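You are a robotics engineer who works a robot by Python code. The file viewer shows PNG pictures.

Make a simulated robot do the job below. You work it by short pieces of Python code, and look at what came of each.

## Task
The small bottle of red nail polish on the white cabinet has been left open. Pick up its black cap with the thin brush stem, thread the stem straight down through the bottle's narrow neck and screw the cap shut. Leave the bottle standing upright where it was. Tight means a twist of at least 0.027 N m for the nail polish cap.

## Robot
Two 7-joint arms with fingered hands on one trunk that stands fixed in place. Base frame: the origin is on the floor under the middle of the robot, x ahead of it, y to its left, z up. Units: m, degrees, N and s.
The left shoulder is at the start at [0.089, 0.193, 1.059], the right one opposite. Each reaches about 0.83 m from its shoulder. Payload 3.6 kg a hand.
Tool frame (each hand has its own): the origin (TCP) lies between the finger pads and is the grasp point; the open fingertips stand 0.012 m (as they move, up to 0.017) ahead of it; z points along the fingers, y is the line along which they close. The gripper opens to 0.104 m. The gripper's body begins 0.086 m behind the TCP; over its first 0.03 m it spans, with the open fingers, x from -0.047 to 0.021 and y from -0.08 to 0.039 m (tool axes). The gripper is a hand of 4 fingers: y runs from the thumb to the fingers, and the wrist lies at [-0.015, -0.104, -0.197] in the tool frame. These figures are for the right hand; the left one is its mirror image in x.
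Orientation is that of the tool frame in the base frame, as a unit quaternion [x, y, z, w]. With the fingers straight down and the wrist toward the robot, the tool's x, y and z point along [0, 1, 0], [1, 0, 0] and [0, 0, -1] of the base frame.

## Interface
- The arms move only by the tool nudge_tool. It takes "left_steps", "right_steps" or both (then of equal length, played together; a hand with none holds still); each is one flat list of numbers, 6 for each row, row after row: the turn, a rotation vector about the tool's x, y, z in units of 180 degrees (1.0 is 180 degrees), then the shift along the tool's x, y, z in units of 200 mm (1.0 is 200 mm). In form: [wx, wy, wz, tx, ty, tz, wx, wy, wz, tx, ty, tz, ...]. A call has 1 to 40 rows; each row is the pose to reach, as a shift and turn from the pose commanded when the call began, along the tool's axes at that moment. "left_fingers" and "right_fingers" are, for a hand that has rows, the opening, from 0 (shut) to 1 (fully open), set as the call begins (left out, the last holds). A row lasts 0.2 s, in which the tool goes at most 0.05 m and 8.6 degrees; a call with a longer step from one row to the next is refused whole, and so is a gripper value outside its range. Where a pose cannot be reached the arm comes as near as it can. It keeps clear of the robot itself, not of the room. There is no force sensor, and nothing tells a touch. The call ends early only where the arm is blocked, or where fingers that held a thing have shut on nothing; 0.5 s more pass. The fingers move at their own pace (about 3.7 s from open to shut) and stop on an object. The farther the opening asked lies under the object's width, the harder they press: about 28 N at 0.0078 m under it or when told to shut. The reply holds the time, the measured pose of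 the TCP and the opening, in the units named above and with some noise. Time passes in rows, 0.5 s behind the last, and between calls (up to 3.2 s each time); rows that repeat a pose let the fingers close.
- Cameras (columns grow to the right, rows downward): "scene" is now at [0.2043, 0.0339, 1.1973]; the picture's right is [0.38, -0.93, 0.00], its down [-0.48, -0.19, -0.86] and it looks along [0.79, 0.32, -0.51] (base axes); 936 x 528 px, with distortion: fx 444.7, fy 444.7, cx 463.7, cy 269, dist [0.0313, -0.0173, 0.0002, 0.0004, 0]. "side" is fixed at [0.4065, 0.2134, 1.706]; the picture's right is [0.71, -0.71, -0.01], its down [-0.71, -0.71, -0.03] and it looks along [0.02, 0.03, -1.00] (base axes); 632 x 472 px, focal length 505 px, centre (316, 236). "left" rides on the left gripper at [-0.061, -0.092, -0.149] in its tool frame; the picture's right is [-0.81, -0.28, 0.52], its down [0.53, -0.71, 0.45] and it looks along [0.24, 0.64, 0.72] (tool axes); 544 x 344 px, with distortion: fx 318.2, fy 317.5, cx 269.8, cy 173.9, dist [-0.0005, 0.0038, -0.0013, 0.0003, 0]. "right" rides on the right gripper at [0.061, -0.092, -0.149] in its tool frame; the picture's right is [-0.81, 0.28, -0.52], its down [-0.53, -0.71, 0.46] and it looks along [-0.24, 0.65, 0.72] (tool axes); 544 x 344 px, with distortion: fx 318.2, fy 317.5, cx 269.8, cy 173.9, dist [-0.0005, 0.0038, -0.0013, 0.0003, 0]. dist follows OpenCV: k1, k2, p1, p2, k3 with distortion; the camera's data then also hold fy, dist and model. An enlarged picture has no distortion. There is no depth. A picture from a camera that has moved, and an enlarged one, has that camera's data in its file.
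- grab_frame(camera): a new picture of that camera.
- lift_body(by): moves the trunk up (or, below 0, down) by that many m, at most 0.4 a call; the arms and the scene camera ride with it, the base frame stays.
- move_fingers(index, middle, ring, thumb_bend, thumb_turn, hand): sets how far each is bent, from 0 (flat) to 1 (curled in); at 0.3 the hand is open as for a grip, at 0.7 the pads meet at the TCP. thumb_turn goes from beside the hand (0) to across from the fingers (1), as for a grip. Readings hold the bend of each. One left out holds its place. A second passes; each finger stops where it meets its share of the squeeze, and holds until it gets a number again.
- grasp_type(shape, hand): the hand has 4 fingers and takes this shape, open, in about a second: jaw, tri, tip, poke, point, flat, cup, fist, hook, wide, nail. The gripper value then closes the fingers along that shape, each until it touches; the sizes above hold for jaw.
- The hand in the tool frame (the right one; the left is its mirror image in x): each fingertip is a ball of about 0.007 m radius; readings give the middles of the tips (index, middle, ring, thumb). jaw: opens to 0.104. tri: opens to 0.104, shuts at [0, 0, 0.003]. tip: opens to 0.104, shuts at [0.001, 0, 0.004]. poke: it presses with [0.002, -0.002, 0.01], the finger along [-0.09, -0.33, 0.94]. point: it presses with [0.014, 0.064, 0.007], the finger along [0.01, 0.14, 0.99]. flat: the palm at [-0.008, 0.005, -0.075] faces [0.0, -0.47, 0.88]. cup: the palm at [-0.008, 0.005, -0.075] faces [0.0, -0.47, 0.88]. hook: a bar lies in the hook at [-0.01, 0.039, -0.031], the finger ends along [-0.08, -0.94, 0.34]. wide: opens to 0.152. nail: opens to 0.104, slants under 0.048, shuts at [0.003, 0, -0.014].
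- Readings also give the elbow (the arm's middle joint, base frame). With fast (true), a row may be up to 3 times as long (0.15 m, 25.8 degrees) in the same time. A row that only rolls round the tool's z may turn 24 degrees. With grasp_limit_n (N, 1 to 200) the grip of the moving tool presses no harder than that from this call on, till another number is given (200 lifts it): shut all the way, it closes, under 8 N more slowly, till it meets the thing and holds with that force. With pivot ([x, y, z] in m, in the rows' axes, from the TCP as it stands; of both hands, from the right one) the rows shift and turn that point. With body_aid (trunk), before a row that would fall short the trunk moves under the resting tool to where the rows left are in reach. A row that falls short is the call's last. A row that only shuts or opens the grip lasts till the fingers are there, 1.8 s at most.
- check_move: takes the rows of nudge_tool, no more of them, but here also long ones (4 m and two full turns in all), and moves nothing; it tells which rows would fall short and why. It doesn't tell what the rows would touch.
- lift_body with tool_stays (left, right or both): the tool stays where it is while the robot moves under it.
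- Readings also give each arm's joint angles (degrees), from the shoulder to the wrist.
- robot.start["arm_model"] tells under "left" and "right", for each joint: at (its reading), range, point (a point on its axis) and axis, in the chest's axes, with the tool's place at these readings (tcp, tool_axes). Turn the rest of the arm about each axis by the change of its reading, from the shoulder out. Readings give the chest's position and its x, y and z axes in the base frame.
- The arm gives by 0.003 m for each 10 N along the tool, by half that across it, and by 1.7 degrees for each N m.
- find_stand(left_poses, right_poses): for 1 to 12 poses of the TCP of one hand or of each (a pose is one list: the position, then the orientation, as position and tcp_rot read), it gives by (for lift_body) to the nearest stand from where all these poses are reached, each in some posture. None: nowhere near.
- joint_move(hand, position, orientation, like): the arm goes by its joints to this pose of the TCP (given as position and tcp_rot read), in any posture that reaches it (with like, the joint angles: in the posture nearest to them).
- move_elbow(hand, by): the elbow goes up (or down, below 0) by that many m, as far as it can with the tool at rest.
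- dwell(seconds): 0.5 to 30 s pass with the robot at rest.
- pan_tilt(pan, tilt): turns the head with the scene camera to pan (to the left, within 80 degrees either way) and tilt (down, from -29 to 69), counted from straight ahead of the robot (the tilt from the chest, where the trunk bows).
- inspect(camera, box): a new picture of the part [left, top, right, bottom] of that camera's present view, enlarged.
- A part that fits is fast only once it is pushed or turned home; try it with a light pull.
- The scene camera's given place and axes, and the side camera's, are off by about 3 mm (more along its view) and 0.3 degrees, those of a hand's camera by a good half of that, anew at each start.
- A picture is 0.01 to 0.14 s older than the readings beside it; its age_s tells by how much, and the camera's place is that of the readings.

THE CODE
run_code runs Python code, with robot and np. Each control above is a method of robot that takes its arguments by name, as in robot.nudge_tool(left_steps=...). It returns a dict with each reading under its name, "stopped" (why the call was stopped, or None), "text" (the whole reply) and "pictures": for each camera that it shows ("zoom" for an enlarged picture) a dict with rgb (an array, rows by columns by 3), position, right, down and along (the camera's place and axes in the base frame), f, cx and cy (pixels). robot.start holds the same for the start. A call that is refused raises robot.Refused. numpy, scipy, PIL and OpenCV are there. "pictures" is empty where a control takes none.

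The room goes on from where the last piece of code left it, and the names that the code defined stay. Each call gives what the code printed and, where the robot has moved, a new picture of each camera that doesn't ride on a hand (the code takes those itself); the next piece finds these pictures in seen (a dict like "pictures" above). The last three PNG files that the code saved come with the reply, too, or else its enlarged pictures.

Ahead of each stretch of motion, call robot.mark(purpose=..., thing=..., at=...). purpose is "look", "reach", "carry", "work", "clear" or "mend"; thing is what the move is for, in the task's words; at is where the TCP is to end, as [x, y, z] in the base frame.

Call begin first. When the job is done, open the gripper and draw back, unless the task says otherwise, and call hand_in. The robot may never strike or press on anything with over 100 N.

Request:
begin()

```text
The code runs in /workdir/runs/start0.
time: 0.0
left_position: [0.2981, 0.4586, 1.0783]
left_tcp_rot: [0.707, 0.708, 0.0, 0.0]
left_grip_width: 0.1036
left_shape: jaw
left_bend: [0.3, 0.3, 0.3, 0.3, 0.97]
left_fingertips: [[-0.0055, 0.0581, 0.0037], [0.0108, 0.0589, 0.0037], [0.0281, 0.06, -0.0003], [0.0002, -0.059, 0.0018]]
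left_joint angles: [-16.7, 74.9, 110.5, 115.4, 99.4, -109.9, 11.8]
left_elbow: [0.0382, 0.5041, 1.0379]
right_position: [0.4514, 0.0241, 1.0241]
right_tcp_rot: [0.707, 0.707, 0.0, 0.0]
right_grip_width: 0.1035
right_shape: jaw
right_bend: [0.3, 0.3, 0.3, 0.3, 0.97]
right_fingertips: [[0.0058, 0.0586, 0.0031], [-0.0113, 0.0587, 0.0036], [-0.0279, 0.0595, 0.0], [-0.0005, -0.0586, 0.0018]]
right_joint angles: [141.5, 19.4, -74.2, 116.3, -103.9, 105.9, -87.7]
right_elbow: [0.3806, -0.2715, 1.1541]
trunk travel left (down, up): [-0.287, 0.249]
chest position: [0.0726, -0.0007, 1.0702]
chest axes: [[0.8204, 0.0003, -0.5717], [-0.0004, 1.0, 0.0], [0.5717, 0.0002, 0.8204]]
head pan, tilt: [22.0, 31.0]
at 0 s; pictures: scene, side
```

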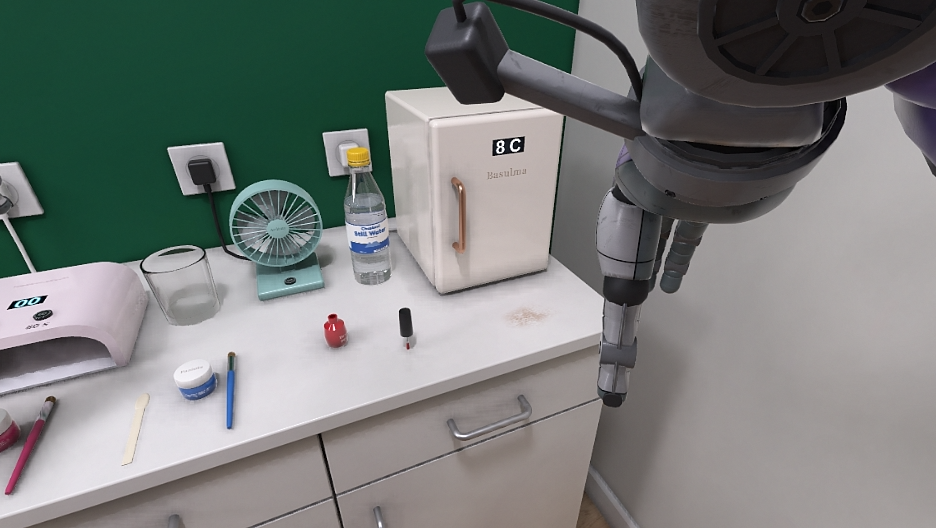

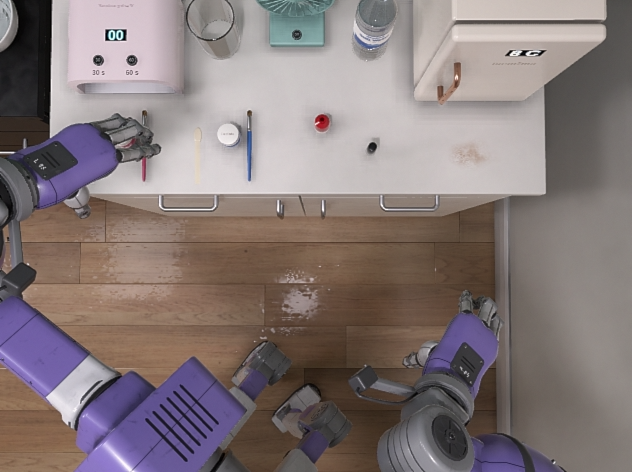

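```python
from PIL import Image
import json
print(robot.start.keys())
print(json.dumps(robot.start['arm_model'],default=lambda o:np.asarray(o).tolist()))
a=robot.inspect(camera='scene',box=[305,285,435,370])
b=robot.inspect(camera='side',box=[295,95,395,170])
for r,n in((a,'a'),(b,'b')):
    p=r['pictures']['zoom']; print({k:(v if k!='rgb' else v.shape) for k,v in p.items()})
    Image.fromarray(p['rgb']).save(n+'.png')
print(a['text'])
for k,p in robot.start['pictures'].items(): print(k,{k:(v if k!='rgb' else v.shape) for k,v in p.items()})
```

```text
dict_keys(['stopped', 'text', 'time', 'left_position', 'left_tcp_rot', 'left_grip_width', 'left_shape', 'left_bend', 'left_fingertips', 'left_joint angles', 'left_elbow', 'right_position', 'right_tcp_rot', 'right_grip_width', 'right_shape', 'right_bend', 'right_fingertips', 'right_joint angles', 'right_elbow', 'trunk travel left (down, up)', 'chest position', 'chest axes', 'head pan, tilt', 'pictures', 'arm_model'])
{"left": {"at": [-16.66, 74.9, 110.47, 115.41, 99.41, -109.88, 11.84], "range": [[-66.0, 170.0], [-23.0, 147.0], [-147.0, 147.0], [2.0, 144.0], [-164.0, 164.0], [-115.0, 115.0], [-172.0, 172.0]], "point": [[0.02, 0.1246, 0.0], [0.02, 0.1926, 0.0], [0.013, 0.283, -0.0234], [-0.0055, 0.501, -0.0497], [-0.0118, 0.5116, 0.0462], [-0.0189, 0.4736, 0.2382], [0.0334, 0.4736, 0.2211]], "axis": [[0.0, -1.0, 0.0], [0.958, 0.0, -0.2868], [0.0747, -0.9655, 0.2495], [0.9943, 0.0911, 0.0548], [0.0363, 0.1939, -0.9803], [-0.064, -0.9785, -0.1959], [-0.9502, -0.0002, 0.3116]], "slides": [false, false, false, false, false, false, false], "tcp": [0.1795, 0.4587, 0.136], "tool_axes": [[0.0001, 1.0, 0.001], [0.8207, -0.0007, 0.5714], [0.5714, 0.0008, -0.8207]]}, "right": {"at": [141.54, 19.36, -74.2, 116.3, -103.85, 105.94, -87.7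], "range": [[-66.0, 170.0], [-23.0, 147.0], [-147.0, 147.0], [2.0, 144.0], [-164.0, 164.0], [-115.0, 115.0], [-172.0, 172.0]], "point": [[0.02, -0.1246, 0.0], [0.02, -0.1926, 0.0], [0.0749, -0.2236, 0.0691], [0.2027, -0.2696, 0.2427], [0.1926, -0.178, 0.2719], [0.1391, 0.0102, 0.2814], [0.1914, 0.0102, 0.2643]], "axis": [[0.0, -1.0, 0.0], [0.783, 0.0, -0.622], [0.5868, -0.3316, 0.7387], [-0.8096, -0.2569, 0.5278], [-0.2732, 0.9607, 0.0486], [-0.3106, -0.0403, -0.9497], [0.9504, 0.0002, -0.3109]], "slides": [false, false, false, false, false, false, false], "tcp": [0.3376, 0.0252, 0.1794], "tool_axes": [[-0.0003, 1.0, -0.0001], [0.8203, 0.0003, 0.572], [0.572, 0.0001, -0.8203]]}}
{'position': array([0.2043, 0.0339, 1.1973]), 'right': array([ 0.3756, -0.9268,  0.    ]), 'down': array([-0.4771, -0.1933, -0.8573]), 'along': array([ 0.7946,  0.322 , -0.5147]), 'f': 2753.5, 'cx': 1046.3, 'cy': -99.0, 'age_s': 0.101, 'rgb': (526, 936, 3)}
{'position': array([0.4065, 0.2134, 1.706 ]), 'right': array([ 0.7074, -0.7068, -0.0055]), 'down': array([-0.7066, -0.7069, -0.0337]), 'along': array([ 0.0199,  0.0277, -0.9994]), 'f': 3176.0, 'cx': 133.5, 'cy': 887.4, 'age_s': 0.11, 'rgb': (472, 632, 3)}
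6.19 times; it has an f, cx and cy of its own
scene {'position': array([0.2043, 0.0339, 1.1973]), 'right': array([ 0.3756, -0.9268,  0.    ]), 'down': array([-0.4771, -0.1933, -0.8573]), 'along': array([ 0.7946,  0.322 , -0.5147]), 'f': 444.7, 'cx': 463.7, 'cy': 269.0, 'fy': 444.7, 'dist': array([ 0.0313, -0.0173,  0.0002,  0.0004,  0.    ]), 'model': 'radial', 'age_s': 0.101, 'rgb': (528, 936, 3)}
right {'position': array([0.3591, 0.0861, 1.1733]), 'right': array([ 0.277 , -0.8102,  0.5165]), 'down': array([-0.7132, -0.5337, -0.4545]), 'along': array([ 0.6439, -0.2425, -0.7256]), 'f': 318.2, 'cx': 269.8, 'cy': 173.9, 'fy': 317.5, 'dist': array([-0.0005,  0.0038, -0.0013,  0.0003,  0.    ]), 'model': 'radial', 'age_s': 0.103, 'rgb': (344, 544, 3)}
left {'position': array([0.2047, 0.3974, 1.2273]), 'right': array([-0.2742, -0.809 , -0.5198]), 'down': array([-0.7125,  0.5339, -0.4551]), 'along': array([ 0.6458,  0.2456, -0.7229]), 'f': 318.2, 'cx': 269.8, 'cy': 173.9, 'fy': 317.5, 'dist': array([-0.0005,  0.0038, -0.0013,  0.0003,  0.    ]), 'model': 'radial', 'age_s': 0.093, 'rgb': (344, 544, 3)}
side {'position': array([0.4065, 0.2134, 1.706 ]), 'right': array([ 0.7074, -0.7068, -0.0055]), 'down': array([-0.7066, -0.7069, -0.0337]), 'along': array([ 0.0199,  0.0277, -0.9994]), 'f': 504.7, 'cx': 316.0, 'cy': 236.0, 'age_s': 0.11, 'rgb': (472, 632, 3)}
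at 0 s; pictures: a.png, b.png
```

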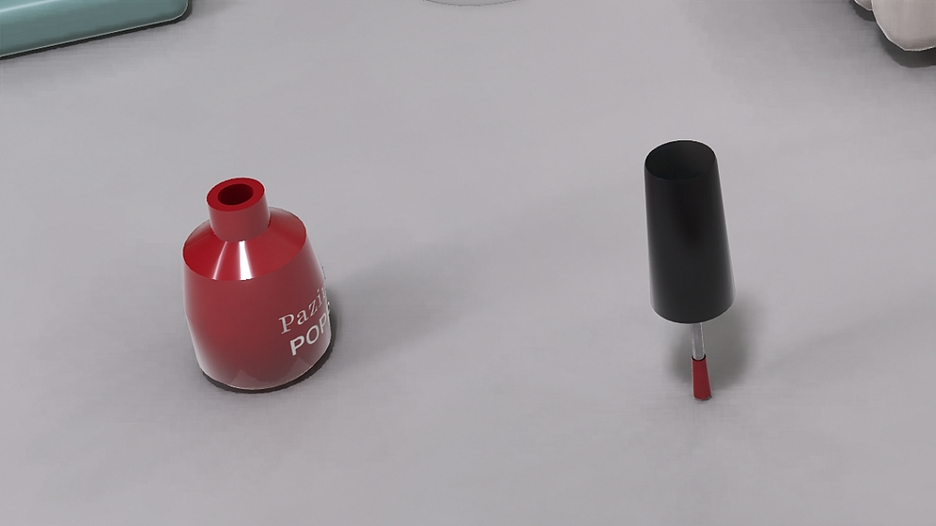

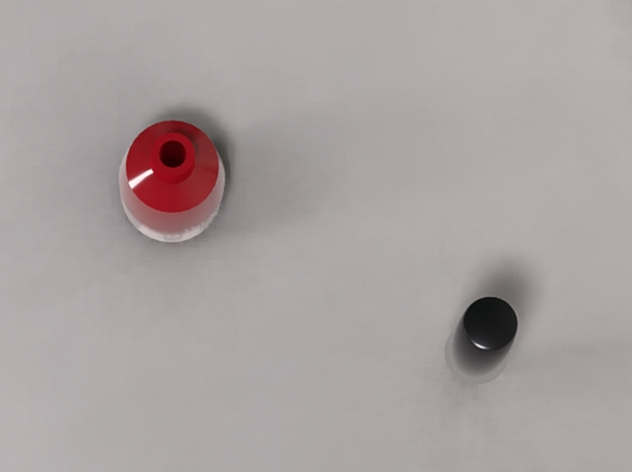

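```python
from scipy.spatial.transform import Rotation as Rot
import cv2
def ray(p,u,v):
    if 'dist' in p:
        K=np.array([[p['f'],0,p['cx']],[0,p.get('fy',p['f']),p['cy']],[0,0,1.]])
        x,y=cv2.undistortPoints(np.array([[[u,v]]],float),K,np.array(p['dist']))[0,0]
    else: x,y=(u-p['cx'])/p['f'],(v-p['cy'])/p['f']
    d=p['along']+x*p['right']+y*p['down']
    return np.array(p['position']),d/np.linalg.norm(d)
def tri(*rs):
    A=np.zeros((3,3));b=np.zeros(3)
    for o,d in rs:
        M=np.eye(3)-np.outer(d,d);A+=M;b+=M@o
    x=np.linalg.solve(A,b)
    return x,[float(np.linalg.norm(np.cross(x-o,d))) for o,d in rs]
def proj(p,X):
    d=np.array(X)-p['position'];z=d@p['along'];x=d@p['right']/z;y=d@p['down']/z
    if 'dist' in p:
        k1,k2,p1,p2,k3=p['dist'];r2=x*x+y*y;s=1+k1*r2+k2*r2*r2
        x,y=x*s+2*p1*x*y+p2*(r2+2*x*x),y*s+p1*(r2+2*y*y)+2*p2*x*y
    return np.array([p['cx']+p['f']*x,p['cy']+p.get('fy',p['f'])*y])
def atz(r,z):
    o,d=r;return o+d*(z-o[2])/d[2]
np.set_printoptions(precision=4,suppress=True)
A0=a['pictures']['zoom'];B0=b['pictures']['zoom']
print('mouth',tri(ray(A0,235.5,193.5),ray(B0,172.5,153.5)))
print('cap top',tri(ray(A0,680,160),ray(B0,490,322.5)))
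m=tri(ray(A0,235.5,193.5),ray(B0,172.5,153.5))[0];c=tri(ray(A0,680,160),ray(B0,490,322.5))[0]
up=np.array([0,0,1.])
for n,uv,X in(('brush tip',(702.5,397),c),('brush top',(699,358),c),('cap bottom',(693,299),c),('bottle base',(266,349),m),('shoulder',(245,243),m),('neck base',(240,225),m)):
    print(n,tri(ray(A0,*uv),(X,up)))
print(np.linalg.norm(m-A0['position']),(m-A0['position'])@A0['along']/A0['f'],(c-A0['position'])@A0['along']/A0['f'])
z=robot.inspect(camera='scene',box=[375,300,440,356]);Image.fromarray(z['pictures']['zoom']['rgb']).save('a.png')
Image.fromarray(robot.start['pictures']['right']['rgb']).save('b.png')
Image.fromarray(robot.start['pictures']['left']['rgb']).save('c.png')
```

```text
mouth (array([0.5744, 0.3713, 0.8425]), [0.001259312298790239, 0.0012593122987900435])
cap top (array([0.5982, 0.2755, 0.8616]), [0.001015069730623042, 0.0010150697306228428])
brush tip (array([0.5986, 0.2749, 0.7982]), [0.0007653912599320339, 0.000765391259932057])
brush top (array([0.5986, 0.2749, 0.8092]), [0.0007420770791865746, 0.0007420770791866713])
cap bottom (array([0.5985, 0.275 , 0.8254]), [0.0006340363722529934, 0.0006340363722530464])
bottle base (array([0.5749, 0.3707, 0.7997]), [0.0007466377329683059, 0.0007466377329681965])
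shoulder (array([0.5748, 0.3708, 0.8292]), [0.0006448258725711068, 0.0006448258725710122])
neck base (array([0.5747, 0.3709, 0.8342]), [0.0004838269672921864, 0.00048382696729206077])
0.6137350900326034 0.00021257671405199767 0.00020466804747767405
at 0 s; pictures: a.png, b.png, c.png
```

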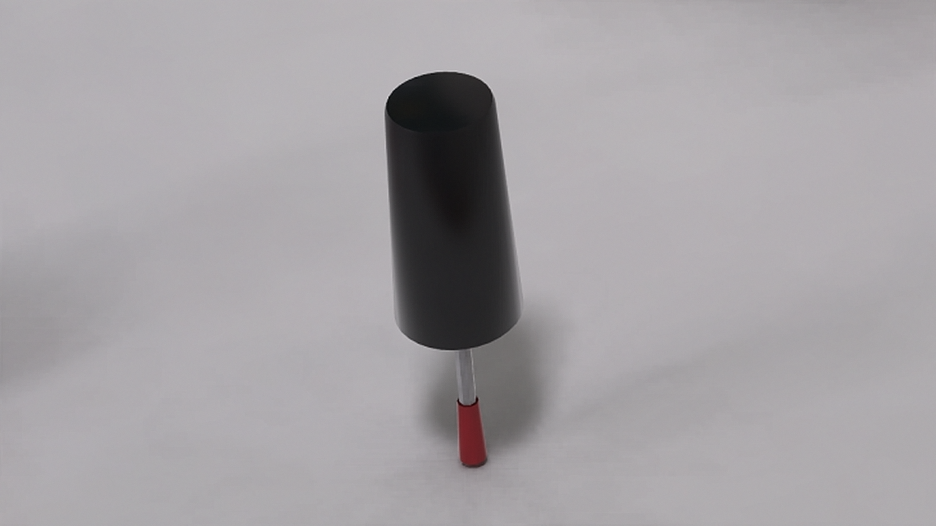

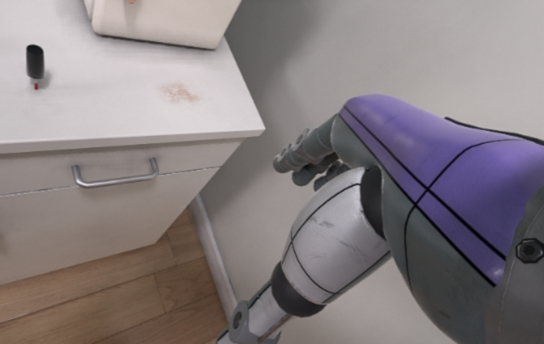

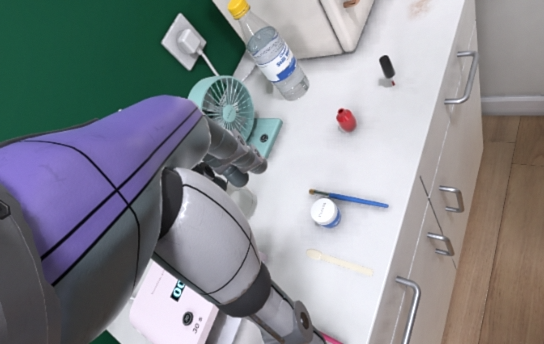

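```python
from scipy.optimize import least_squares
AM=robot.start['arm_model']
S=robot.start
def fk(hand,q,st=None,full=False):
    st=st or S
    M=AM[hand];Rr=np.eye(3);t=np.zeros(3);pts=[]
    for i in range(7):
        p=np.array(M['point'][i]);ax=np.array(M['axis'][i]);ax=ax/np.linalg.norm(ax)
        pts.append(Rr@p+t)
        Ri=Rot.from_rotvec(ax*np.radians(q[i]-M['at'][i])).as_matrix()
        t=t+Rr@(p-Ri@p);Rr=Rr@Ri
    C=np.array(st['chest axes']).T;cp=np.array(st['chest position'])
    P=C@(Rr@np.array(M['tcp'])+t)+cp;Rt=C@Rr@np.array(M['tool_axes']).T
    if full: return P,Rt,[C@x+cp for x in pts]
    return P,Rt
for h in('left','right'):
    print(fk(h,S[h+'_joint angles'],full=True))
def down(az):
    # fingers straight down, tool -y (wrist side) at azimuth az
    a=np.radians(az);y=-np.array([np.cos(a),np.sin(a),0]);z=np.array([0,0,-1.]);return np.column_stack([np.cross(y,z),y,z])
def sideR(hand,back,pitch):
    a=np.radians(back);p=np.radians(pitch);f=-np.array([np.cos(a),np.sin(a),0])
    z=f*np.cos(p)-up*np.sin(p);x=f*np.sin(p)+up*np.cos(p)
    if hand=='left':x=-x
    return np.column_stack([x,np.cross(z,x),z])
def pose(P,Rm): return [float(v) for v in P]+[float(v) for v in Rot.from_matrix(Rm).as_quat()]
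for h in('left','right'):
  for az in range(0,360,20):
    r=robot.find_stand(**{h+'_poses':[pose([m[0],m[1],0.862],down(az))]})
    print(h,az,r['text'][:120])
```

```text
(array([0.2973, 0.4582, 1.0791]), array([[ 0.0004,  1.    , -0.0009],
       [ 1.    , -0.0005,  0.0013],
       [ 0.0013, -0.0009, -1.    ]]), [array([0.089 , 0.1239, 1.0588]), array([0.0889, 0.1919, 1.0588]), array([0.0698, 0.2823, 1.0436]), array([0.0394, 0.5003, 1.0326]), array([0.0891, 0.5109, 1.1149]), array([0.1931, 0.473 , 1.2764]), array([0.2262, 0.473 , 1.2325])])
(array([0.4524, 0.0246, 1.0243]), array([[-0.0003,  1.    ,  0.0004],
       [ 1.    ,  0.0002,  0.001 ],
       [ 0.001 ,  0.0004, -1.    ]]), [array([ 0.0891, -0.1253,  1.0588]), array([ 0.0891, -0.1933,  1.0588]), array([ 0.1736, -0.2243,  1.084 ]), array([ 0.3778, -0.2704,  1.1532]), array([ 0.3862, -0.1788,  1.183 ]), array([0.3478, 0.0094, 1.2214]), array([0.381 , 0.0094, 1.1775])])
left 0 by: None
left 20 by: None
left 40 by: None
left 60 by: None
left 80 by: None
left 100 by: -0.1
left 120 by: -0.1
left 140 by: -0.1
left 160 by: 0.0
left 180 by: 0.0
left 200 by: 0.0
left 220 by: 0.0
left 240 by: 0.0
left 260 by: 0.0
left 280 by: -0.1
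left 300 by: -0.1
left 320 by: -0.1
left 340 by: None
right 0 by: None
right 20 by: None
right 40 by: None
right 60 by: None
right 80 by: None
right 100 by: None
right 120 by: None
right 140 by: None
right 160 by: None
right 180 by: None
right 200 by: None
right 220 by: None
right 240 by: None
right 260 by: None
right 280 by: None
right 300 by: None
right 320 by: None
right 340 by: None
at 0 s; pictures: scene, side
```

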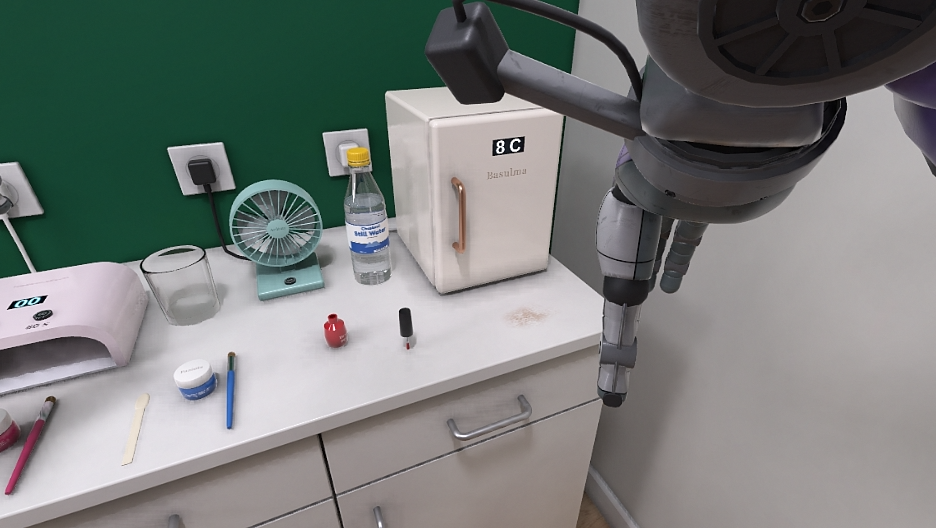

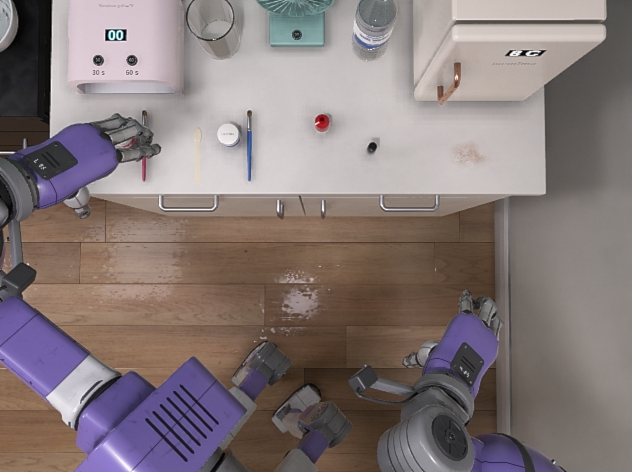

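```python
def zoom(cam,box,name):
    r=robot.inspect(camera=cam,box=[int(v) for v in box]);p=r['pictures']['zoom'];Image.fromarray(p['rgb']).save(name+'.png');return p
zoom('side',[0,90,200,320],'a');zoom('side',[330,275,540,472],'b');zoom('scene',[400,0,936,430],'c')
```

```text
at 0 s; pictures: a.png, b.png, c.png
```

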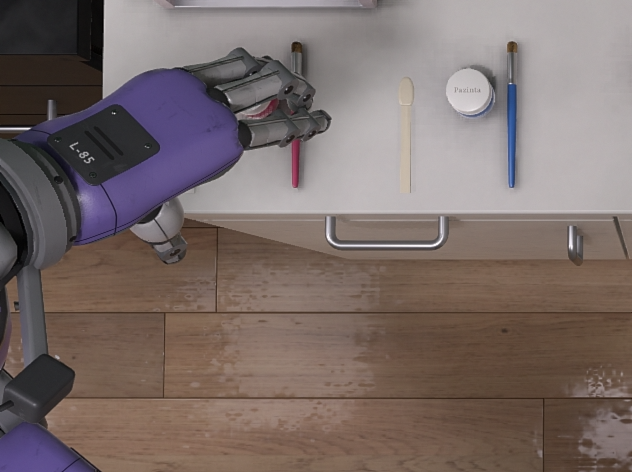

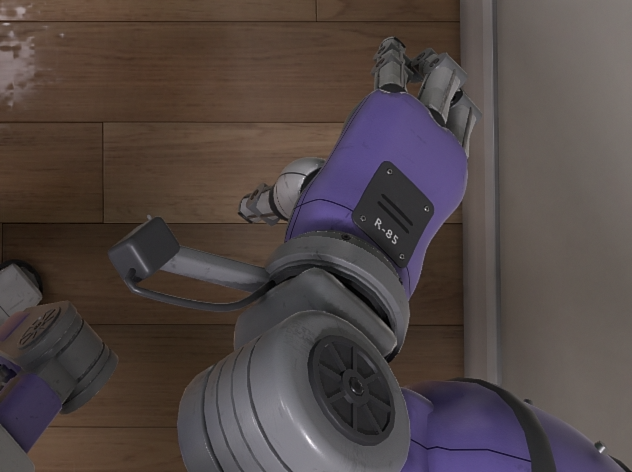

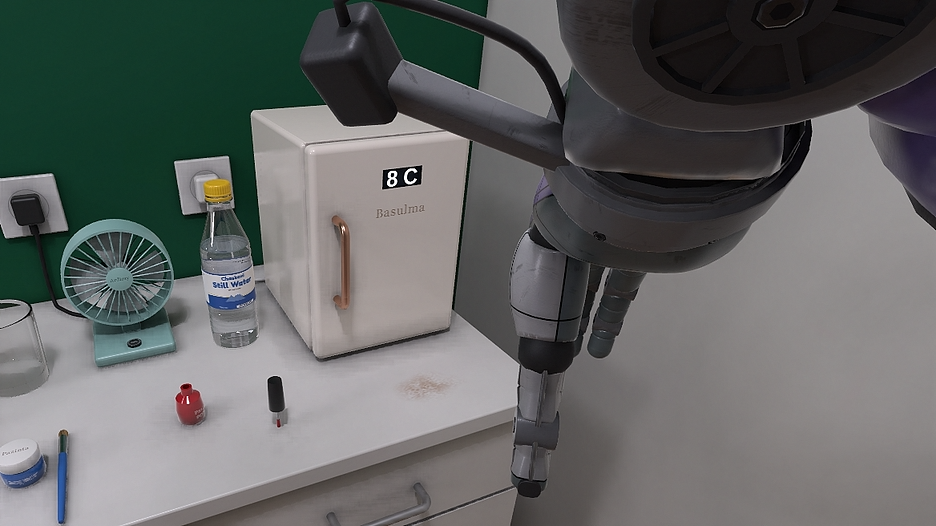

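```python
for pitch in(15,25,35,45,55):
  out=[]
  for back in range(-140,-49,15):
    r=robot.find_stand(right_poses=[pose([m[0],m[1],0.819],sideR('right',back,pitch))])
    out.append((back,r['text'][4:]))
  print(pitch,out)
def ik(hand,P,Rm,q0,st=None,w=1e-5):
    lo,hi=np.array(AM[hand]['range']).T
    q0=np.clip(np.array(q0,float),lo+1e-3,hi-1e-3)
    def f(q):
        p,r=fk(hand,q,st);return np.r_[p-P,0.2*Rot.from_matrix(r@Rm.T).as_rotvec(),w*(q-q0)]
    s=least_squares(f,q0,bounds=(lo,hi));return s.x,np.linalg.norm(s.fun[:3]),np.degrees(np.linalg.norm(s.fun[3:6])/0.2)
for pitch in(15,25,35,45):
  for back in (-120,-100,-80):
    q,e,er=ik('right',np.array([m[0],m[1],0.819]),sideR('right',back,pitch),S['right_joint angles'])
    print(pitch,back,q.round(0),round(e,4),round(er,1))
for az in range(100,321,20):
    q,e,er=ik('left',np.array([m[0],m[1],0.862]),down(az),S['left_joint angles'])
    print(az,q.round(0),round(e,4),round(er,1),fk('left',q,full=True)[2][3])
```

```text
15 [(-140, 'None'), (-125, 'None'), (-110, '-0.2'), (-95, '-0.2'), (-80, '-0.2'), (-65, '-0.2'), (-50, 'None')]
25 [(-140, 'None'), (-125, 'None'), (-110, '-0.1'), (-95, '-0.2'), (-80, '-0.2'), (-65, '-0.2'), (-50, 'None')]
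35 [(-140, 'None'), (-125, 'None'), (-110, 'None'), (-95, '-0.2'), (-80, '-0.2'), (-65, '-0.2'), (-50, 'None')]
45 [(-140, 'None'), (-125, 'None'), (-110, 'None'), (-95, '-0.1'), (-80, '-0.2'), (-65, 'None'), (-50, 'None')]
55 [(-140, 'None'), (-125, 'None'), (-110, 'None'), (-95, 'None'), (-80, 'None'), (-65, 'None'), (-50, 'None')]
15 -120 [ 119.  -23. -115.   64. -164.   56.    5.] 0.0302 10.7
15 -100 [  75.  -23.  -47.   52. -164.   16.  -98.] 0.0113 8.9
15 -80 [ 100.  -18.  -94.   40. -116.   -3.  -92.] 0.0 0.0
25 -120 [ 114.  -23. -109.   62. -164.   57.   -8.] 0.0243 6.6
25 -100 [ 118.  -23. -117.   56. -164.   35.   -7.] 0.0038 3.3
25 -80 [  97.  -18.  -78.   45. -128.   15. -101.] 0.0 0.0
35 -120 [ 109.  -23. -100.   60. -164.   60.  -25.] 0.0241 5.6
35 -100 [ 105.  -22.  -93.   53. -164.   43.  -43.] 0.0 0.0
35 -80 [ 102.  -20.  -82.   45. -131.   24.  -96.] 0.0 0.0
45 -120 [ 105.  -23.  -91.   60. -164.   64.  -39.] 0.0306 7.5
45 -100 [ 107.  -23.  -90.   53. -155.   49.  -57.] 0.0088 1.7
45 -80 [ 110.  -23.  -90.   42. -125.   30.  -95.] 0.0005 0.1
100 [-65. 124. 110.  55. 116. -90. -81.] 0.0 0.0 [0.2856 0.4347 1.0346]
120 [-64. 115. 104.  70. 116. -74. -59.] 0.0 0.0 [0.2463 0.4624 1.0409]
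140 [-60. 109.  96.  83. 108. -60. -34.] 0.0 0.0 [0.216  0.4783 1.0514]
160 [-55. 105.  90.  93.  91. -53.  -2.] 0.0 0.0 [0.1991 0.4853 1.0584]
180 [-54. 105.  89. 101.  72. -57.  31.] 0.0 0.0 [0.1981 0.4857 1.0599]
200 [-55. 108.  90. 105.  59. -69.  58.] 0.0 0.0 [0.2126 0.4799 1.0589]
220 [-56. 113.  91. 104.  54. -83.  80.] 0.0 0.0 [0.2383 0.4675 1.0579]
240 [-56. 120.  91. 100.  53. -96.  97.] 0.0 0.0 [0.2683 0.4489 1.0577]
260 [ -55.  126.   90.   92.   56. -107.  113.] 0.0 0.0 [0.2971 0.4262 1.0584]
280 [ -55.  133.   90.   81.   62. -114.  127.] 0.0 0.0 [0.322  0.4015 1.0597]
300 [ -48.  139.   78.   68.   76. -115.  142.] 0.0 0.0 [0.3431 0.3738 1.0823]
320 [ -45.  146.   67.   52.   91. -115.  153.] 0.0 0.0 [0.3616 0.3424 1.0936]
at 0 s; pictures: scene, side
```

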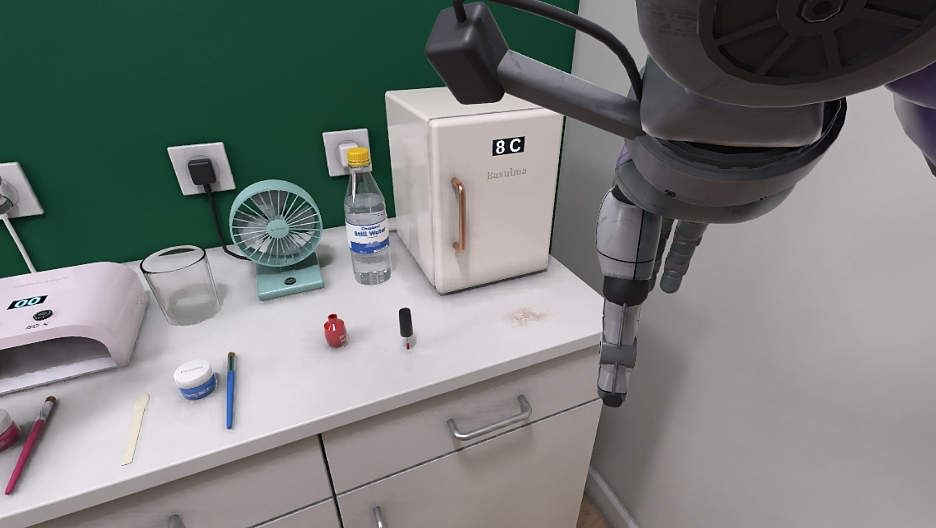

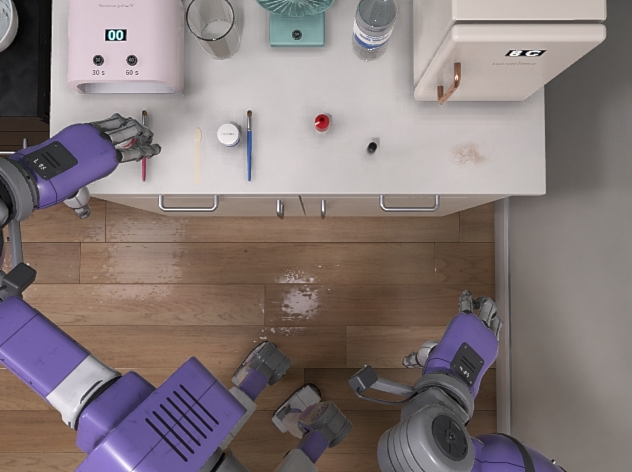

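```python
from scipy.spatial.transform import Slerp
CMD={h:(np.array(S[h+'_position']),Rot.from_quat(S[h+'_tcp_rot']).as_matrix()) for h in('left','right')}
def rows_of(hand,poses):
    P0,R0=CMD[hand];out=[]
    for P,Rm in poses:
        out+=list(Rot.from_matrix(R0.T@Rm).as_rotvec()/np.pi)+list(R0.T@(np.array(P)-P0)/0.2)
    return [float(v) for v in out]
for back,pitch in((-80,35),(-90,40),(-70,35)):
    print(robot.check_move(right_steps=rows_of('right',[([m[0],m[1],0.819],sideR('right',back,pitch))]))['text'])
for azs in([200,160,120,100],[180,140,90],[180,140,85]):
  for back,pitch in((-80,35),(-80,40),(-70,35),(-70,40),(-90,40)):
    print(azs,back,pitch,robot.find_stand(right_poses=[pose([m[0],m[1],0.819],sideR('right',back,pitch))],left_poses=[pose([m[0],m[1],0.865],down(az)) for az in azs]+[pose([c[0],c[1],0.90],down(azs[0]))])['text'])
print(robot.check_move(left_steps=rows_of('left',[([c[0],c[1],1.078],down(180))]))['text'])
sd=S['pictures']['side'];sc=S['pictures']['scene']
for n,u1,u2 in(('fridge bl',(416,100),(441,295)),('fridge top l',(456,27),(435,120)),('handle top',(458,66),(458,181)),('handle bot',(441,100),(461,250)),('jar',(228,134),(192,371)),('table corner',(545,194),(0,0))):
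    print(n,tri(ray(sd,*u1),ray(sc,*u2)),atz(ray(sd,*u1),0.8))
```

```text
every row is in reach
right fingertips at the last pose, as now bent (base frame): [[0.631, 0.388, 0.822], [0.633, 0.38, 0.808], [0.636, 0.367, 0.796], [0.516, 0.364, 0.818]]
every row is in reach
right fingertips at the last pose, as now bent (base frame): [[0.633, 0.379, 0.822], [0.634, 0.368, 0.808], [0.634, 0.354, 0.798], [0.516, 0.374, 0.818]]
every row is in reach
right fingertips at the last pose, as now bent (base frame): [[0.627, 0.398, 0.822], [0.631, 0.39, 0.808], [0.636, 0.378, 0.796], [0.519, 0.354, 0.818]]
[200, 160, 120, 100] -80 35 by: -0.2
[200, 160, 120, 100] -80 40 by: -0.2
[200, 160, 120, 100] -70 35 by: -0.2
[200, 160, 120, 100] -70 40 by: -0.2
[200, 160, 120, 100] -90 40 by: -0.2
[180, 140, 90] -80 35 by: -0.2
[180, 140, 90] -80 40 by: -0.2
[180, 140, 90] -70 35 by: -0.2
[180, 140, 90] -70 40 by: -0.2
[180, 140, 90] -90 40 by: -0.2
[180, 140, 85] -80 35 by: -0.1
[180, 140, 85] -80 40 by: -0.1
[180, 140, 85] -70 35 by: -0.1
[180, 140, 85] -70 40 by: -0.1
[180, 140, 85] -90 40 by: -0.1
every row is in reach
left fingertips at the last pose, as now bent (base frame): [[0.655, 0.269, 1.075], [0.656, 0.286, 1.075], [0.657, 0.303, 1.079], [0.538, 0.275, 1.077]]
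fridge bl (array([0.726 , 0.2842, 0.8029]), [0.00043400742765305585, 0.00043400742765326716]) [0.7268 0.2848 0.8   ]
fridge top l (array([0.7376, 0.2922, 1.0658]), [0.002148251022563191, 0.002148251022563166]) [0.8735 0.3276 0.8   ]
handle top (array([0.7388, 0.2606, 0.9881]), [0.0015960020863979222, 0.001596002086397825]) [0.8248 0.2747 0.8   ]
handle bot (array([0.723 , 0.2486, 0.892 ]), [0.0002594954996153258, 0.0002594954996152446]) [0.7587 0.2528 0.8   ]
jar (array([0.4426, 0.4729, 0.8271]), [0.0015458919782083361, 0.0015458919782084261]) [0.4425 0.4818 0.8   ]
table corner (array([0.4344, 0.1858, 1.2614]), [0.15282415640175775, 0.1528241564017578]) [0.7689 0.001  0.8   ]
at 0 s; pictures: scene, side
```

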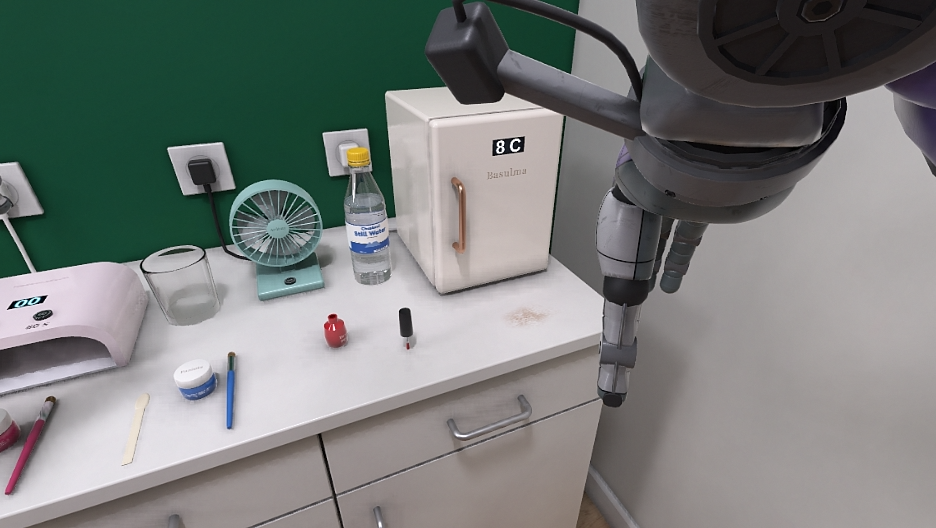

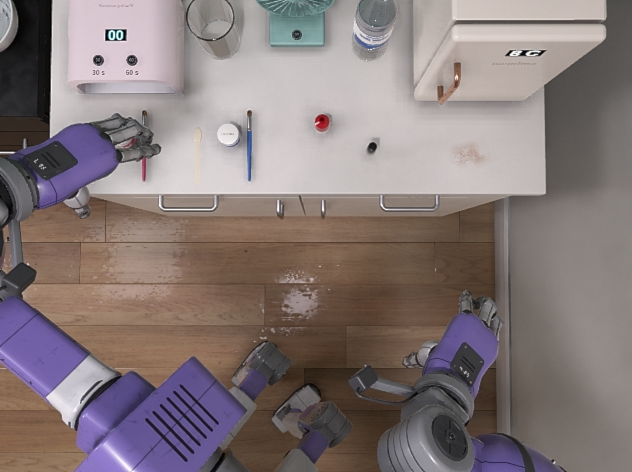

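```python
L0=zoom('left',[300,45,450,140],'a');R0z=zoom('right',[0,35,100,98],'b')
for p in(L0,R0z): print(proj(p,m),proj(p,c),proj(p,[c[0],c[1],0.7985]))
```

```text
[161.449  236.9645] [317.9203  44.9446] [352.3732 143.2776]
[-450.4592 -114.085 ] [179.8297  82.4018] [186.3037 294.9119]
at 0 s; pictures: a.png, b.png
```

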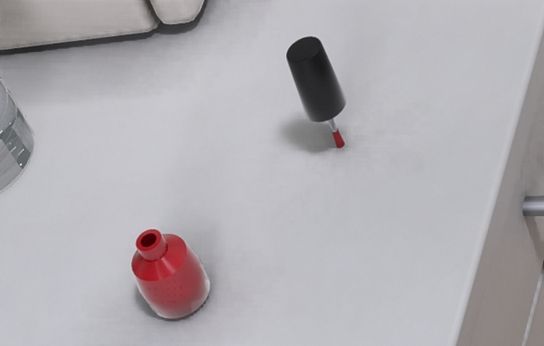

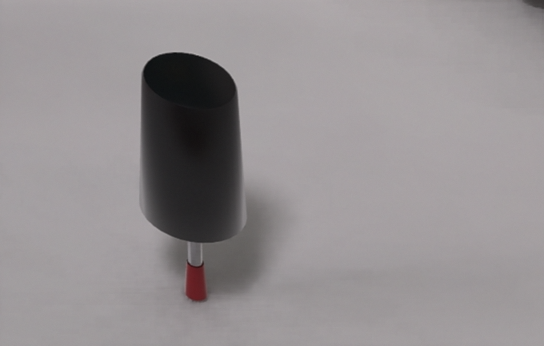

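```python
def meas(r,h): return np.array(r[h+'_position']),Rot.from_quat(r[h+'_tcp_rot']).as_matrix()
robot.mark(purpose='reach',thing='black cap',at=[0.598,0.275,0.858])
r=robot.lift_body(by=-0.12)
r=robot.grasp_type(shape='tri',hand='left')
print(r['text'])
ST=r
for h in('left','right'): CMD[h]=meas(r,h)
print(robot.check_move(left_steps=rows_of('left',[([c[0],c[1],0.89],down(175)),([c[0],c[1],0.857],down(175)),([c[0],c[1],0.915],down(175)),([m[0],m[1],0.915],down(175))]+[([m[0],m[1],0.866],down(az)) for az in(175,150,120,100,90,80,70)]))['text'])
print(robot.check_move(right_steps=rows_of('right',[([m[0],m[1],0.82],sideR('right',-75,33))]))['text'])
g=robot.grab_frame(camera='left');Image.fromarray(g['pictures']['left']['rgb']).save('a.png');print(g['text'])
```

```text
time: 3.0
left_position: [0.2968, 0.4585, 0.9597]
left_tcp_rot: [0.707, 0.708, -0.001, -0.001]
left_grip_width: 0.1021
left_shape: tri
left_bend: [0.31, 0.3, 0.93, 0.3, 0.97]
left_fingertips: [[-0.0076, 0.0579, 0.0036], [0.0095, 0.0594, 0.0044], [0.0248, -0.0069, -0.0521], [0.0001, -0.06, 0.0024]]
left_joint angles: [-4.4, 73.0, 110.4, 116.8, 101.1, -115.3, 11.9]
left_elbow: [0.0612, 0.4972, 0.9002]
right_position: [0.4514, 0.0255, 0.9043]
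right_tcp_rot: [0.707, 0.707, 0.0, 0.0]
right_grip_width: 0.1035
right_shape: jaw
right_bend: [0.3, 0.3, 0.3, 0.3, 0.97]
right_fingertips: [[0.0058, 0.0586, 0.0031], [-0.0113, 0.0587, 0.0036], [-0.0279, 0.0595, 0.0], [-0.0005, -0.0586, 0.0018]]
right_joint angles: [145.4, 17.5, -69.3, 120.7, -102.9, 112.0, -83.3]
right_elbow: [0.4137, -0.2612, 1.0193]
trunk travel left (down, up): [-0.167, 0.369]
chest position: [0.103, 0.0002, 0.9516]
chest axes: [[0.752, 0.0, -0.6592], [0.0, 1.0, 0.0], [0.6592, 0.0, 0.752]]
head pan, tilt: [22.0, 31.0]
every row is in reach
left fingertips at the last pose, as now bent (base frame): [[0.548, 0.319, 0.863], [0.563, 0.312, 0.862], [0.601, 0.369, 0.918], [0.596, 0.427, 0.864]]
every row is in reach
right fingertips at the last pose, as now bent (base frame): [[0.629, 0.392, 0.823], [0.632, 0.384, 0.809], [0.636, 0.372, 0.797], [0.517, 0.357, 0.819]]
taken
at 3 s; pictures: scene, side, a.png
```

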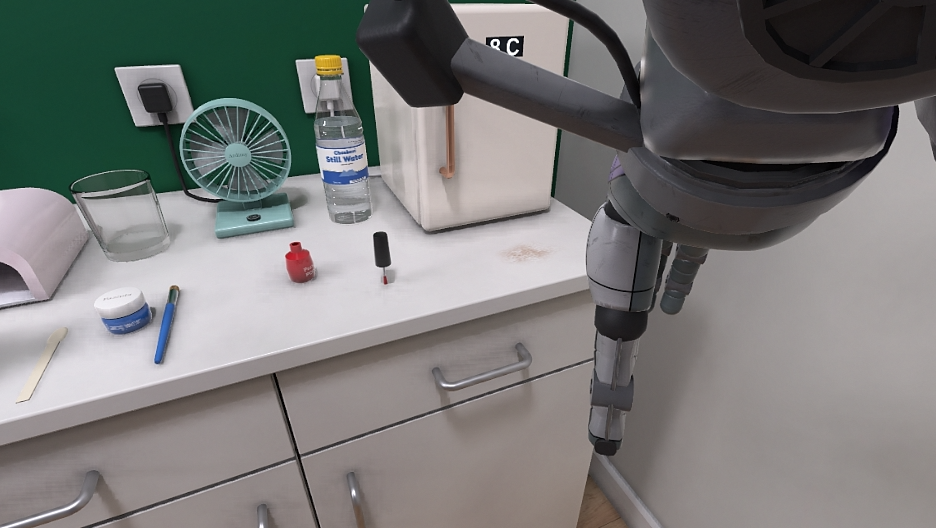

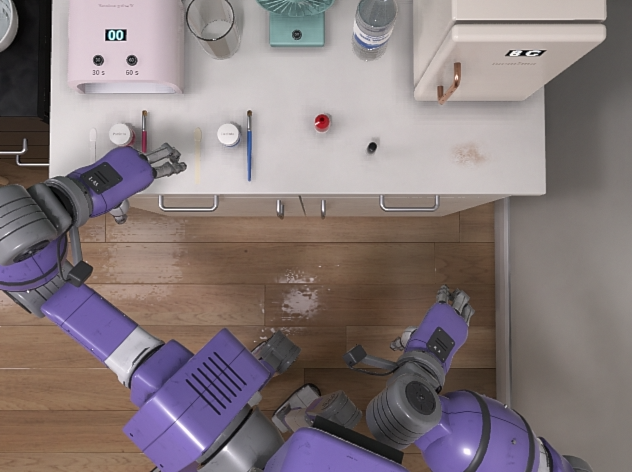

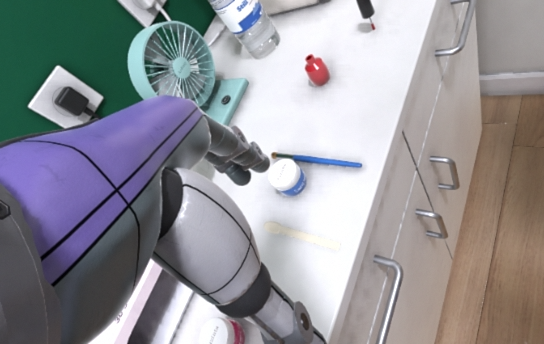

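```python
A1=zoom('scene',[270,220,410,299],'a')
g=robot.grab_frame(camera='right');pr=g['pictures']['right'];print(proj(pr,c),proj(pr,m),g.keys())
L1=zoom('left',[265,0,405,90],'b')
for p in(A1,L1): print(p['position'],p['f'],proj(p,m),proj(p,c),proj(p,[c[0],c[1],0.7985]))
for i in range(4):
    p=robot.grab_frame(camera='left')['pictures']['left'];print(p['position'],p['along'])
```

```text
[ 26.5348 -63.5461] [-143.2325 -132.0804] dict_keys(['stopped', 'text', 'taken', 'pictures'])
[0.24   0.0338 1.0719] 2962.0 [162.047 157.304] [724.7219  91.2108] [761.159  425.0083]
[0.2055 0.3986 1.1081] 1222.0 [187.3424 212.4212] [382.4431 -46.0417] [434.6048 105.3359]
[0.2055 0.3986 1.1081] [ 0.6426  0.2438 -0.7264]
[0.2055 0.3986 1.1081] [ 0.6426  0.2438 -0.7264]
[0.2055 0.3986 1.1081] [ 0.6426  0.2438 -0.7264]
[0.2055 0.3986 1.1081] [ 0.6426  0.2438 -0.7264]
at 3 s; pictures: a.png, b.png
```

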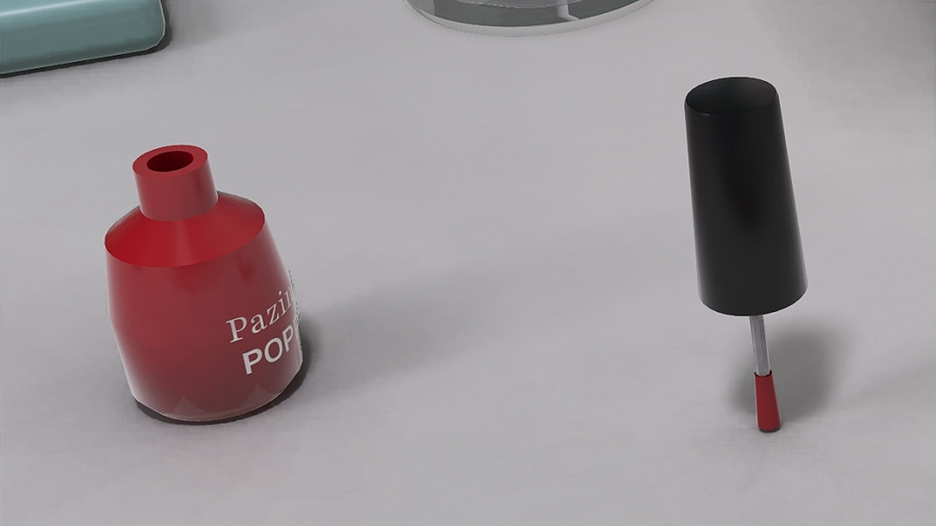

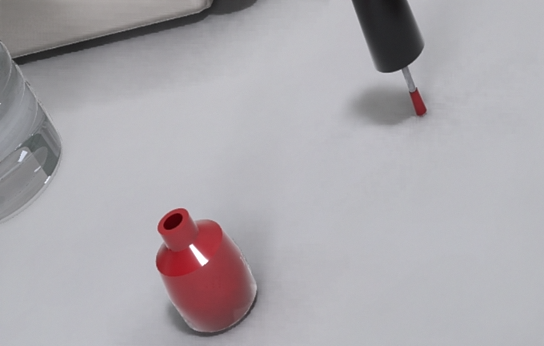

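```python
def path(hand,wps,n):
    # smooth path through waypoints (Bezier control points), n rows, ease in/out
    P0,R0=CMD[hand];Ps=[P0]+[np.array(w[0],float) for w in wps]
    Vs=[np.zeros(3)]+[Rot.from_matrix(R0.T@w[1]).as_rotvec() for w in wps];out=[]
    for i in range(1,n+1):
        t=i/n;s=0.5-0.5*np.cos(np.pi*t)
        X=[np.r_[p,v] for p,v in zip(Ps,Vs)]
        while len(X)>1: X=[(1-s)*x+s*y for x,y in zip(X[:-1],X[1:])]
        out.append((X[0][:3],R0@Rot.from_rotvec(X[0][3:]).as_matrix()))
    return out
def show(r,hs=('left','right')):
    print('t',r['time'],'stopped',r['stopped'],'chest',r['chest position'])
    for h in hs:
        P,Rm=meas(r,h)
        print(h,P,'err mm',((P-CMD[h][0])*1e3).round(1),'deg',np.degrees(Rot.from_matrix(Rm@CMD[h][1].T).as_rotvec()).round(2),'w',r[h+'_grip_width'],r[h+'_bend'],'\n  tips',r[h+'_fingertips'],'\n  q',r[h+'_joint angles'],'elbow',r[h+'_elbow'])
def go(left=None,right=None,lw=None,rw=None,quiet=False,**kw):
    global ST
    if left: kw['left_steps']=rows_of('left',left)
    if right: kw['right_steps']=rows_of('right',right)
    if lw is not None: kw['left_fingers']=lw/0.104
    if rw is not None: kw['right_fingers']=rw/0.104
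    r=robot.nudge_tool(**kw);ST=r
    if left: CMD['left']=left[-1]
    if right: CMD['right']=right[-1]
    if r['stopped']: print(r['text'])
    if not quiet: show(r,[h for h,x in(('left',left),('right',right)) if x])
    return r
print(tri(ray(A0,680,160),ray(B0,490,322.5),ray(L0,304.5,49),ray(R0z,189.5,80.5),ray(A1,730.5,96)))
print(tri(ray(A0,702.5,397),ray(L0,340.5,145.5),ray(R0z,196,296),ray(A1,769,427),ray(L1,421.5,112)))
print(tri(ray(A0,235.5,193.5),ray(B0,172.5,153.5),ray(L0,149,240),ray(A1,170,161),ray(L1,173,221)))
r=go(left=path('left',[([0.55,0.305,0.94],down(175)),([0.598,0.276,0.885],down(175))],14),lw=0.036)
print(r['text'])
g=robot.grab_frame(camera='left');pl=g['pictures']['left'];Image.fromarray(pl['rgb']).save('a.png');print(proj(pl,c))
```

```text
(array([0.6012, 0.2772, 0.8592]), [0.0008940306451589795, 0.0029978770715579977, 0.003125839564975337, 0.0009921482198580057, 0.0005664996904029821])
(array([0.6048, 0.2781, 0.7931]), [0.0007563279784705849, 0.001135240484501323, 0.00181967155989942, 0.00045485547745406115, 0.001012799974188319])
(array([0.5775, 0.3745, 0.8398]), [0.001606345273875455, 0.0037777990343956, 0.0023382197612122845, 0.001218243612991706, 0.0022969283819918264])
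t 6.2 stopped None chest [0.1033, -0.0007, 0.9499]
left [0.5972 0.2752 0.8859] err mm [-0.8 -0.8  0.9] deg [ 0.   -0.   -0.35] w 0.0363 [0.56, 0.56, 0.95, 0.56, 1.0] 
  tips [[-0.009, 0.025, 0.0037], [0.0097, 0.0249, 0.0035], [0.0252, -0.0076, -0.055], [0.0004, -0.0262, 0.0036]] 
  q [-28.3, 116.1, 91.0, 103.5, 82.0, -76.3, 35.8] elbow [0.2714, 0.4624, 0.9927]
time: 6.2
left_position: [0.5972, 0.2752, 0.8859]
left_tcp_rot: [0.739, 0.673, 0.0, 0.0]
left_grip_width: 0.0363
left_shape: tri
left_bend: [0.56, 0.56, 0.95, 0.56, 1.0]
left_fingertips: [[-0.009, 0.025, 0.0037], [0.0097, 0.0249, 0.0035], [0.0252, -0.0076, -0.055], [0.0004, -0.0262, 0.0036]]
left_joint angles: [-28.3, 116.1, 91.0, 103.5, 82.0, -76.3, 35.8]
left_elbow: [0.2714, 0.4624, 0.9927]
right_position: [0.4515, 0.0255, 0.9041]
right_tcp_rot: [0.707, 0.707, 0.0, 0.0]
right_grip_width: 0.1035
right_shape: jaw
right_bend: [0.3, 0.3, 0.3, 0.3, 0.97]
right_fingertips: [[0.0058, 0.0586, 0.0031], [-0.0113, 0.0587, 0.0036], [-0.0279, 0.0595, 0.0], [-0.0005, -0.0586, 0.0018]]
right_joint angles: [145.6, 17.5, -69.2, 120.7, -102.8, 112.1, -83.3]
right_elbow: [0.41, -0.2582, 1.019]
left joints allow a turn about the tool's z of: [110.0, -100.0]
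trunk travel left (down, up): [-0.167, 0.369]
chest position: [0.1033, -0.0007, 0.9499]
chest axes: [[0.7513, 0.0, -0.66], [0.0, 1.0, 0.0], [0.66, 0.0, 0.7513]]
head pan, tilt: [22.0, 31.0]
[290.8527 245.7068]
at 6 s; pictures: scene, side, a.png
```

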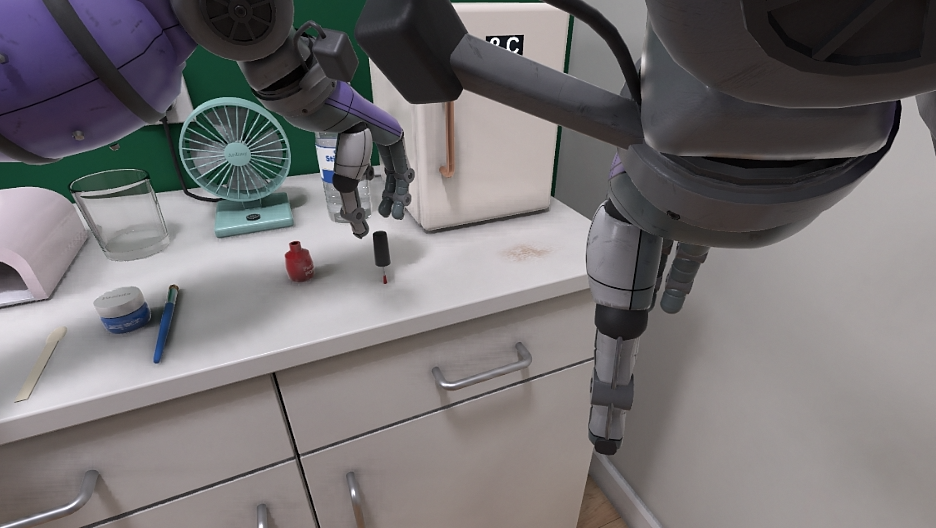

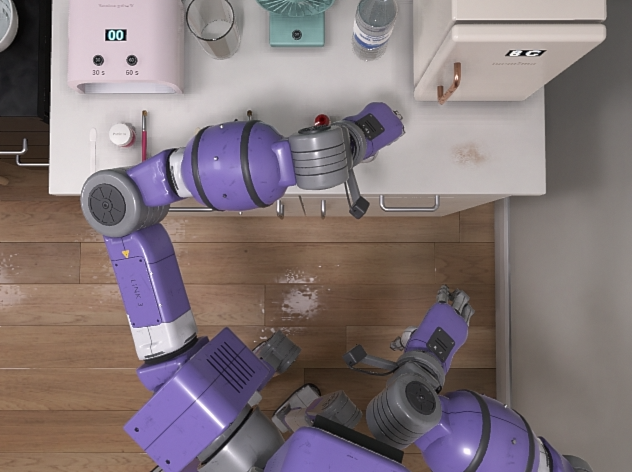

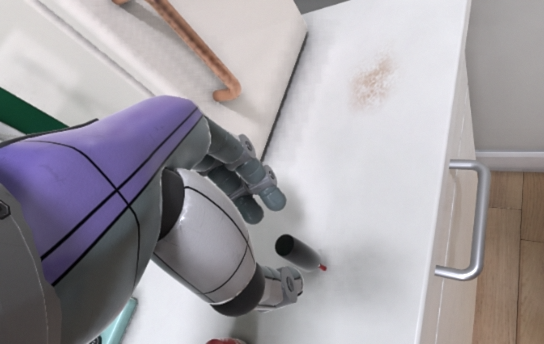

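```python
def tipsW(r,h):
    P,Rm=meas(r,h);return [P+Rm@np.array(t) for t in r[h+'_fingertips']]
def overlay(p,name,balls=(),pts=(),scale=1):
    im=np.ascontiguousarray(p['rgb']).copy()
    if scale!=1: im=cv2.resize(im,None,fx=scale,fy=scale,interpolation=cv2.INTER_CUBIC)
    for X in balls:
        u=proj(p,X)*scale;rr=0.007*p['f']/((X-p['position'])@p['along'])*scale
        cv2.circle(im,(int(u[0]*16),int(u[1]*16)),int(rr*16),(255,255,0),1,cv2.LINE_AA,4)
    for X in pts:
        u=proj(p,X)*scale;cv2.drawMarker(im,(int(round(u[0])),int(round(u[1]))),(0,255,0),cv2.MARKER_CROSS,9,1)
    Image.fromarray(im).save(name+'.png')
A2=zoom('scene',[280,175,490,293],'a');L2=zoom('left',[200,180,370,320],'b');S2=ST
T=tipsW(ST,'left');T=[T[0],T[1],T[3]]
overlay(A2,'a',T,[c]);overlay(L2,'b',T,[c],2)
print({k:v for k,v in L2.items() if k!='rgb'})
```

```text
{'position': array([0.5007, 0.2222, 1.0324]), 'right': array([-0.3477, -0.7808, -0.5191]), 'down': array([-0.6615,  0.5966, -0.4543]), 'along': array([ 0.6645,  0.1855, -0.724 ]), 'f': 782.3, 'cx': 234.6, 'cy': -15.2, 'age_s': 0.104}
at 6 s; pictures: a.png, b.png
```

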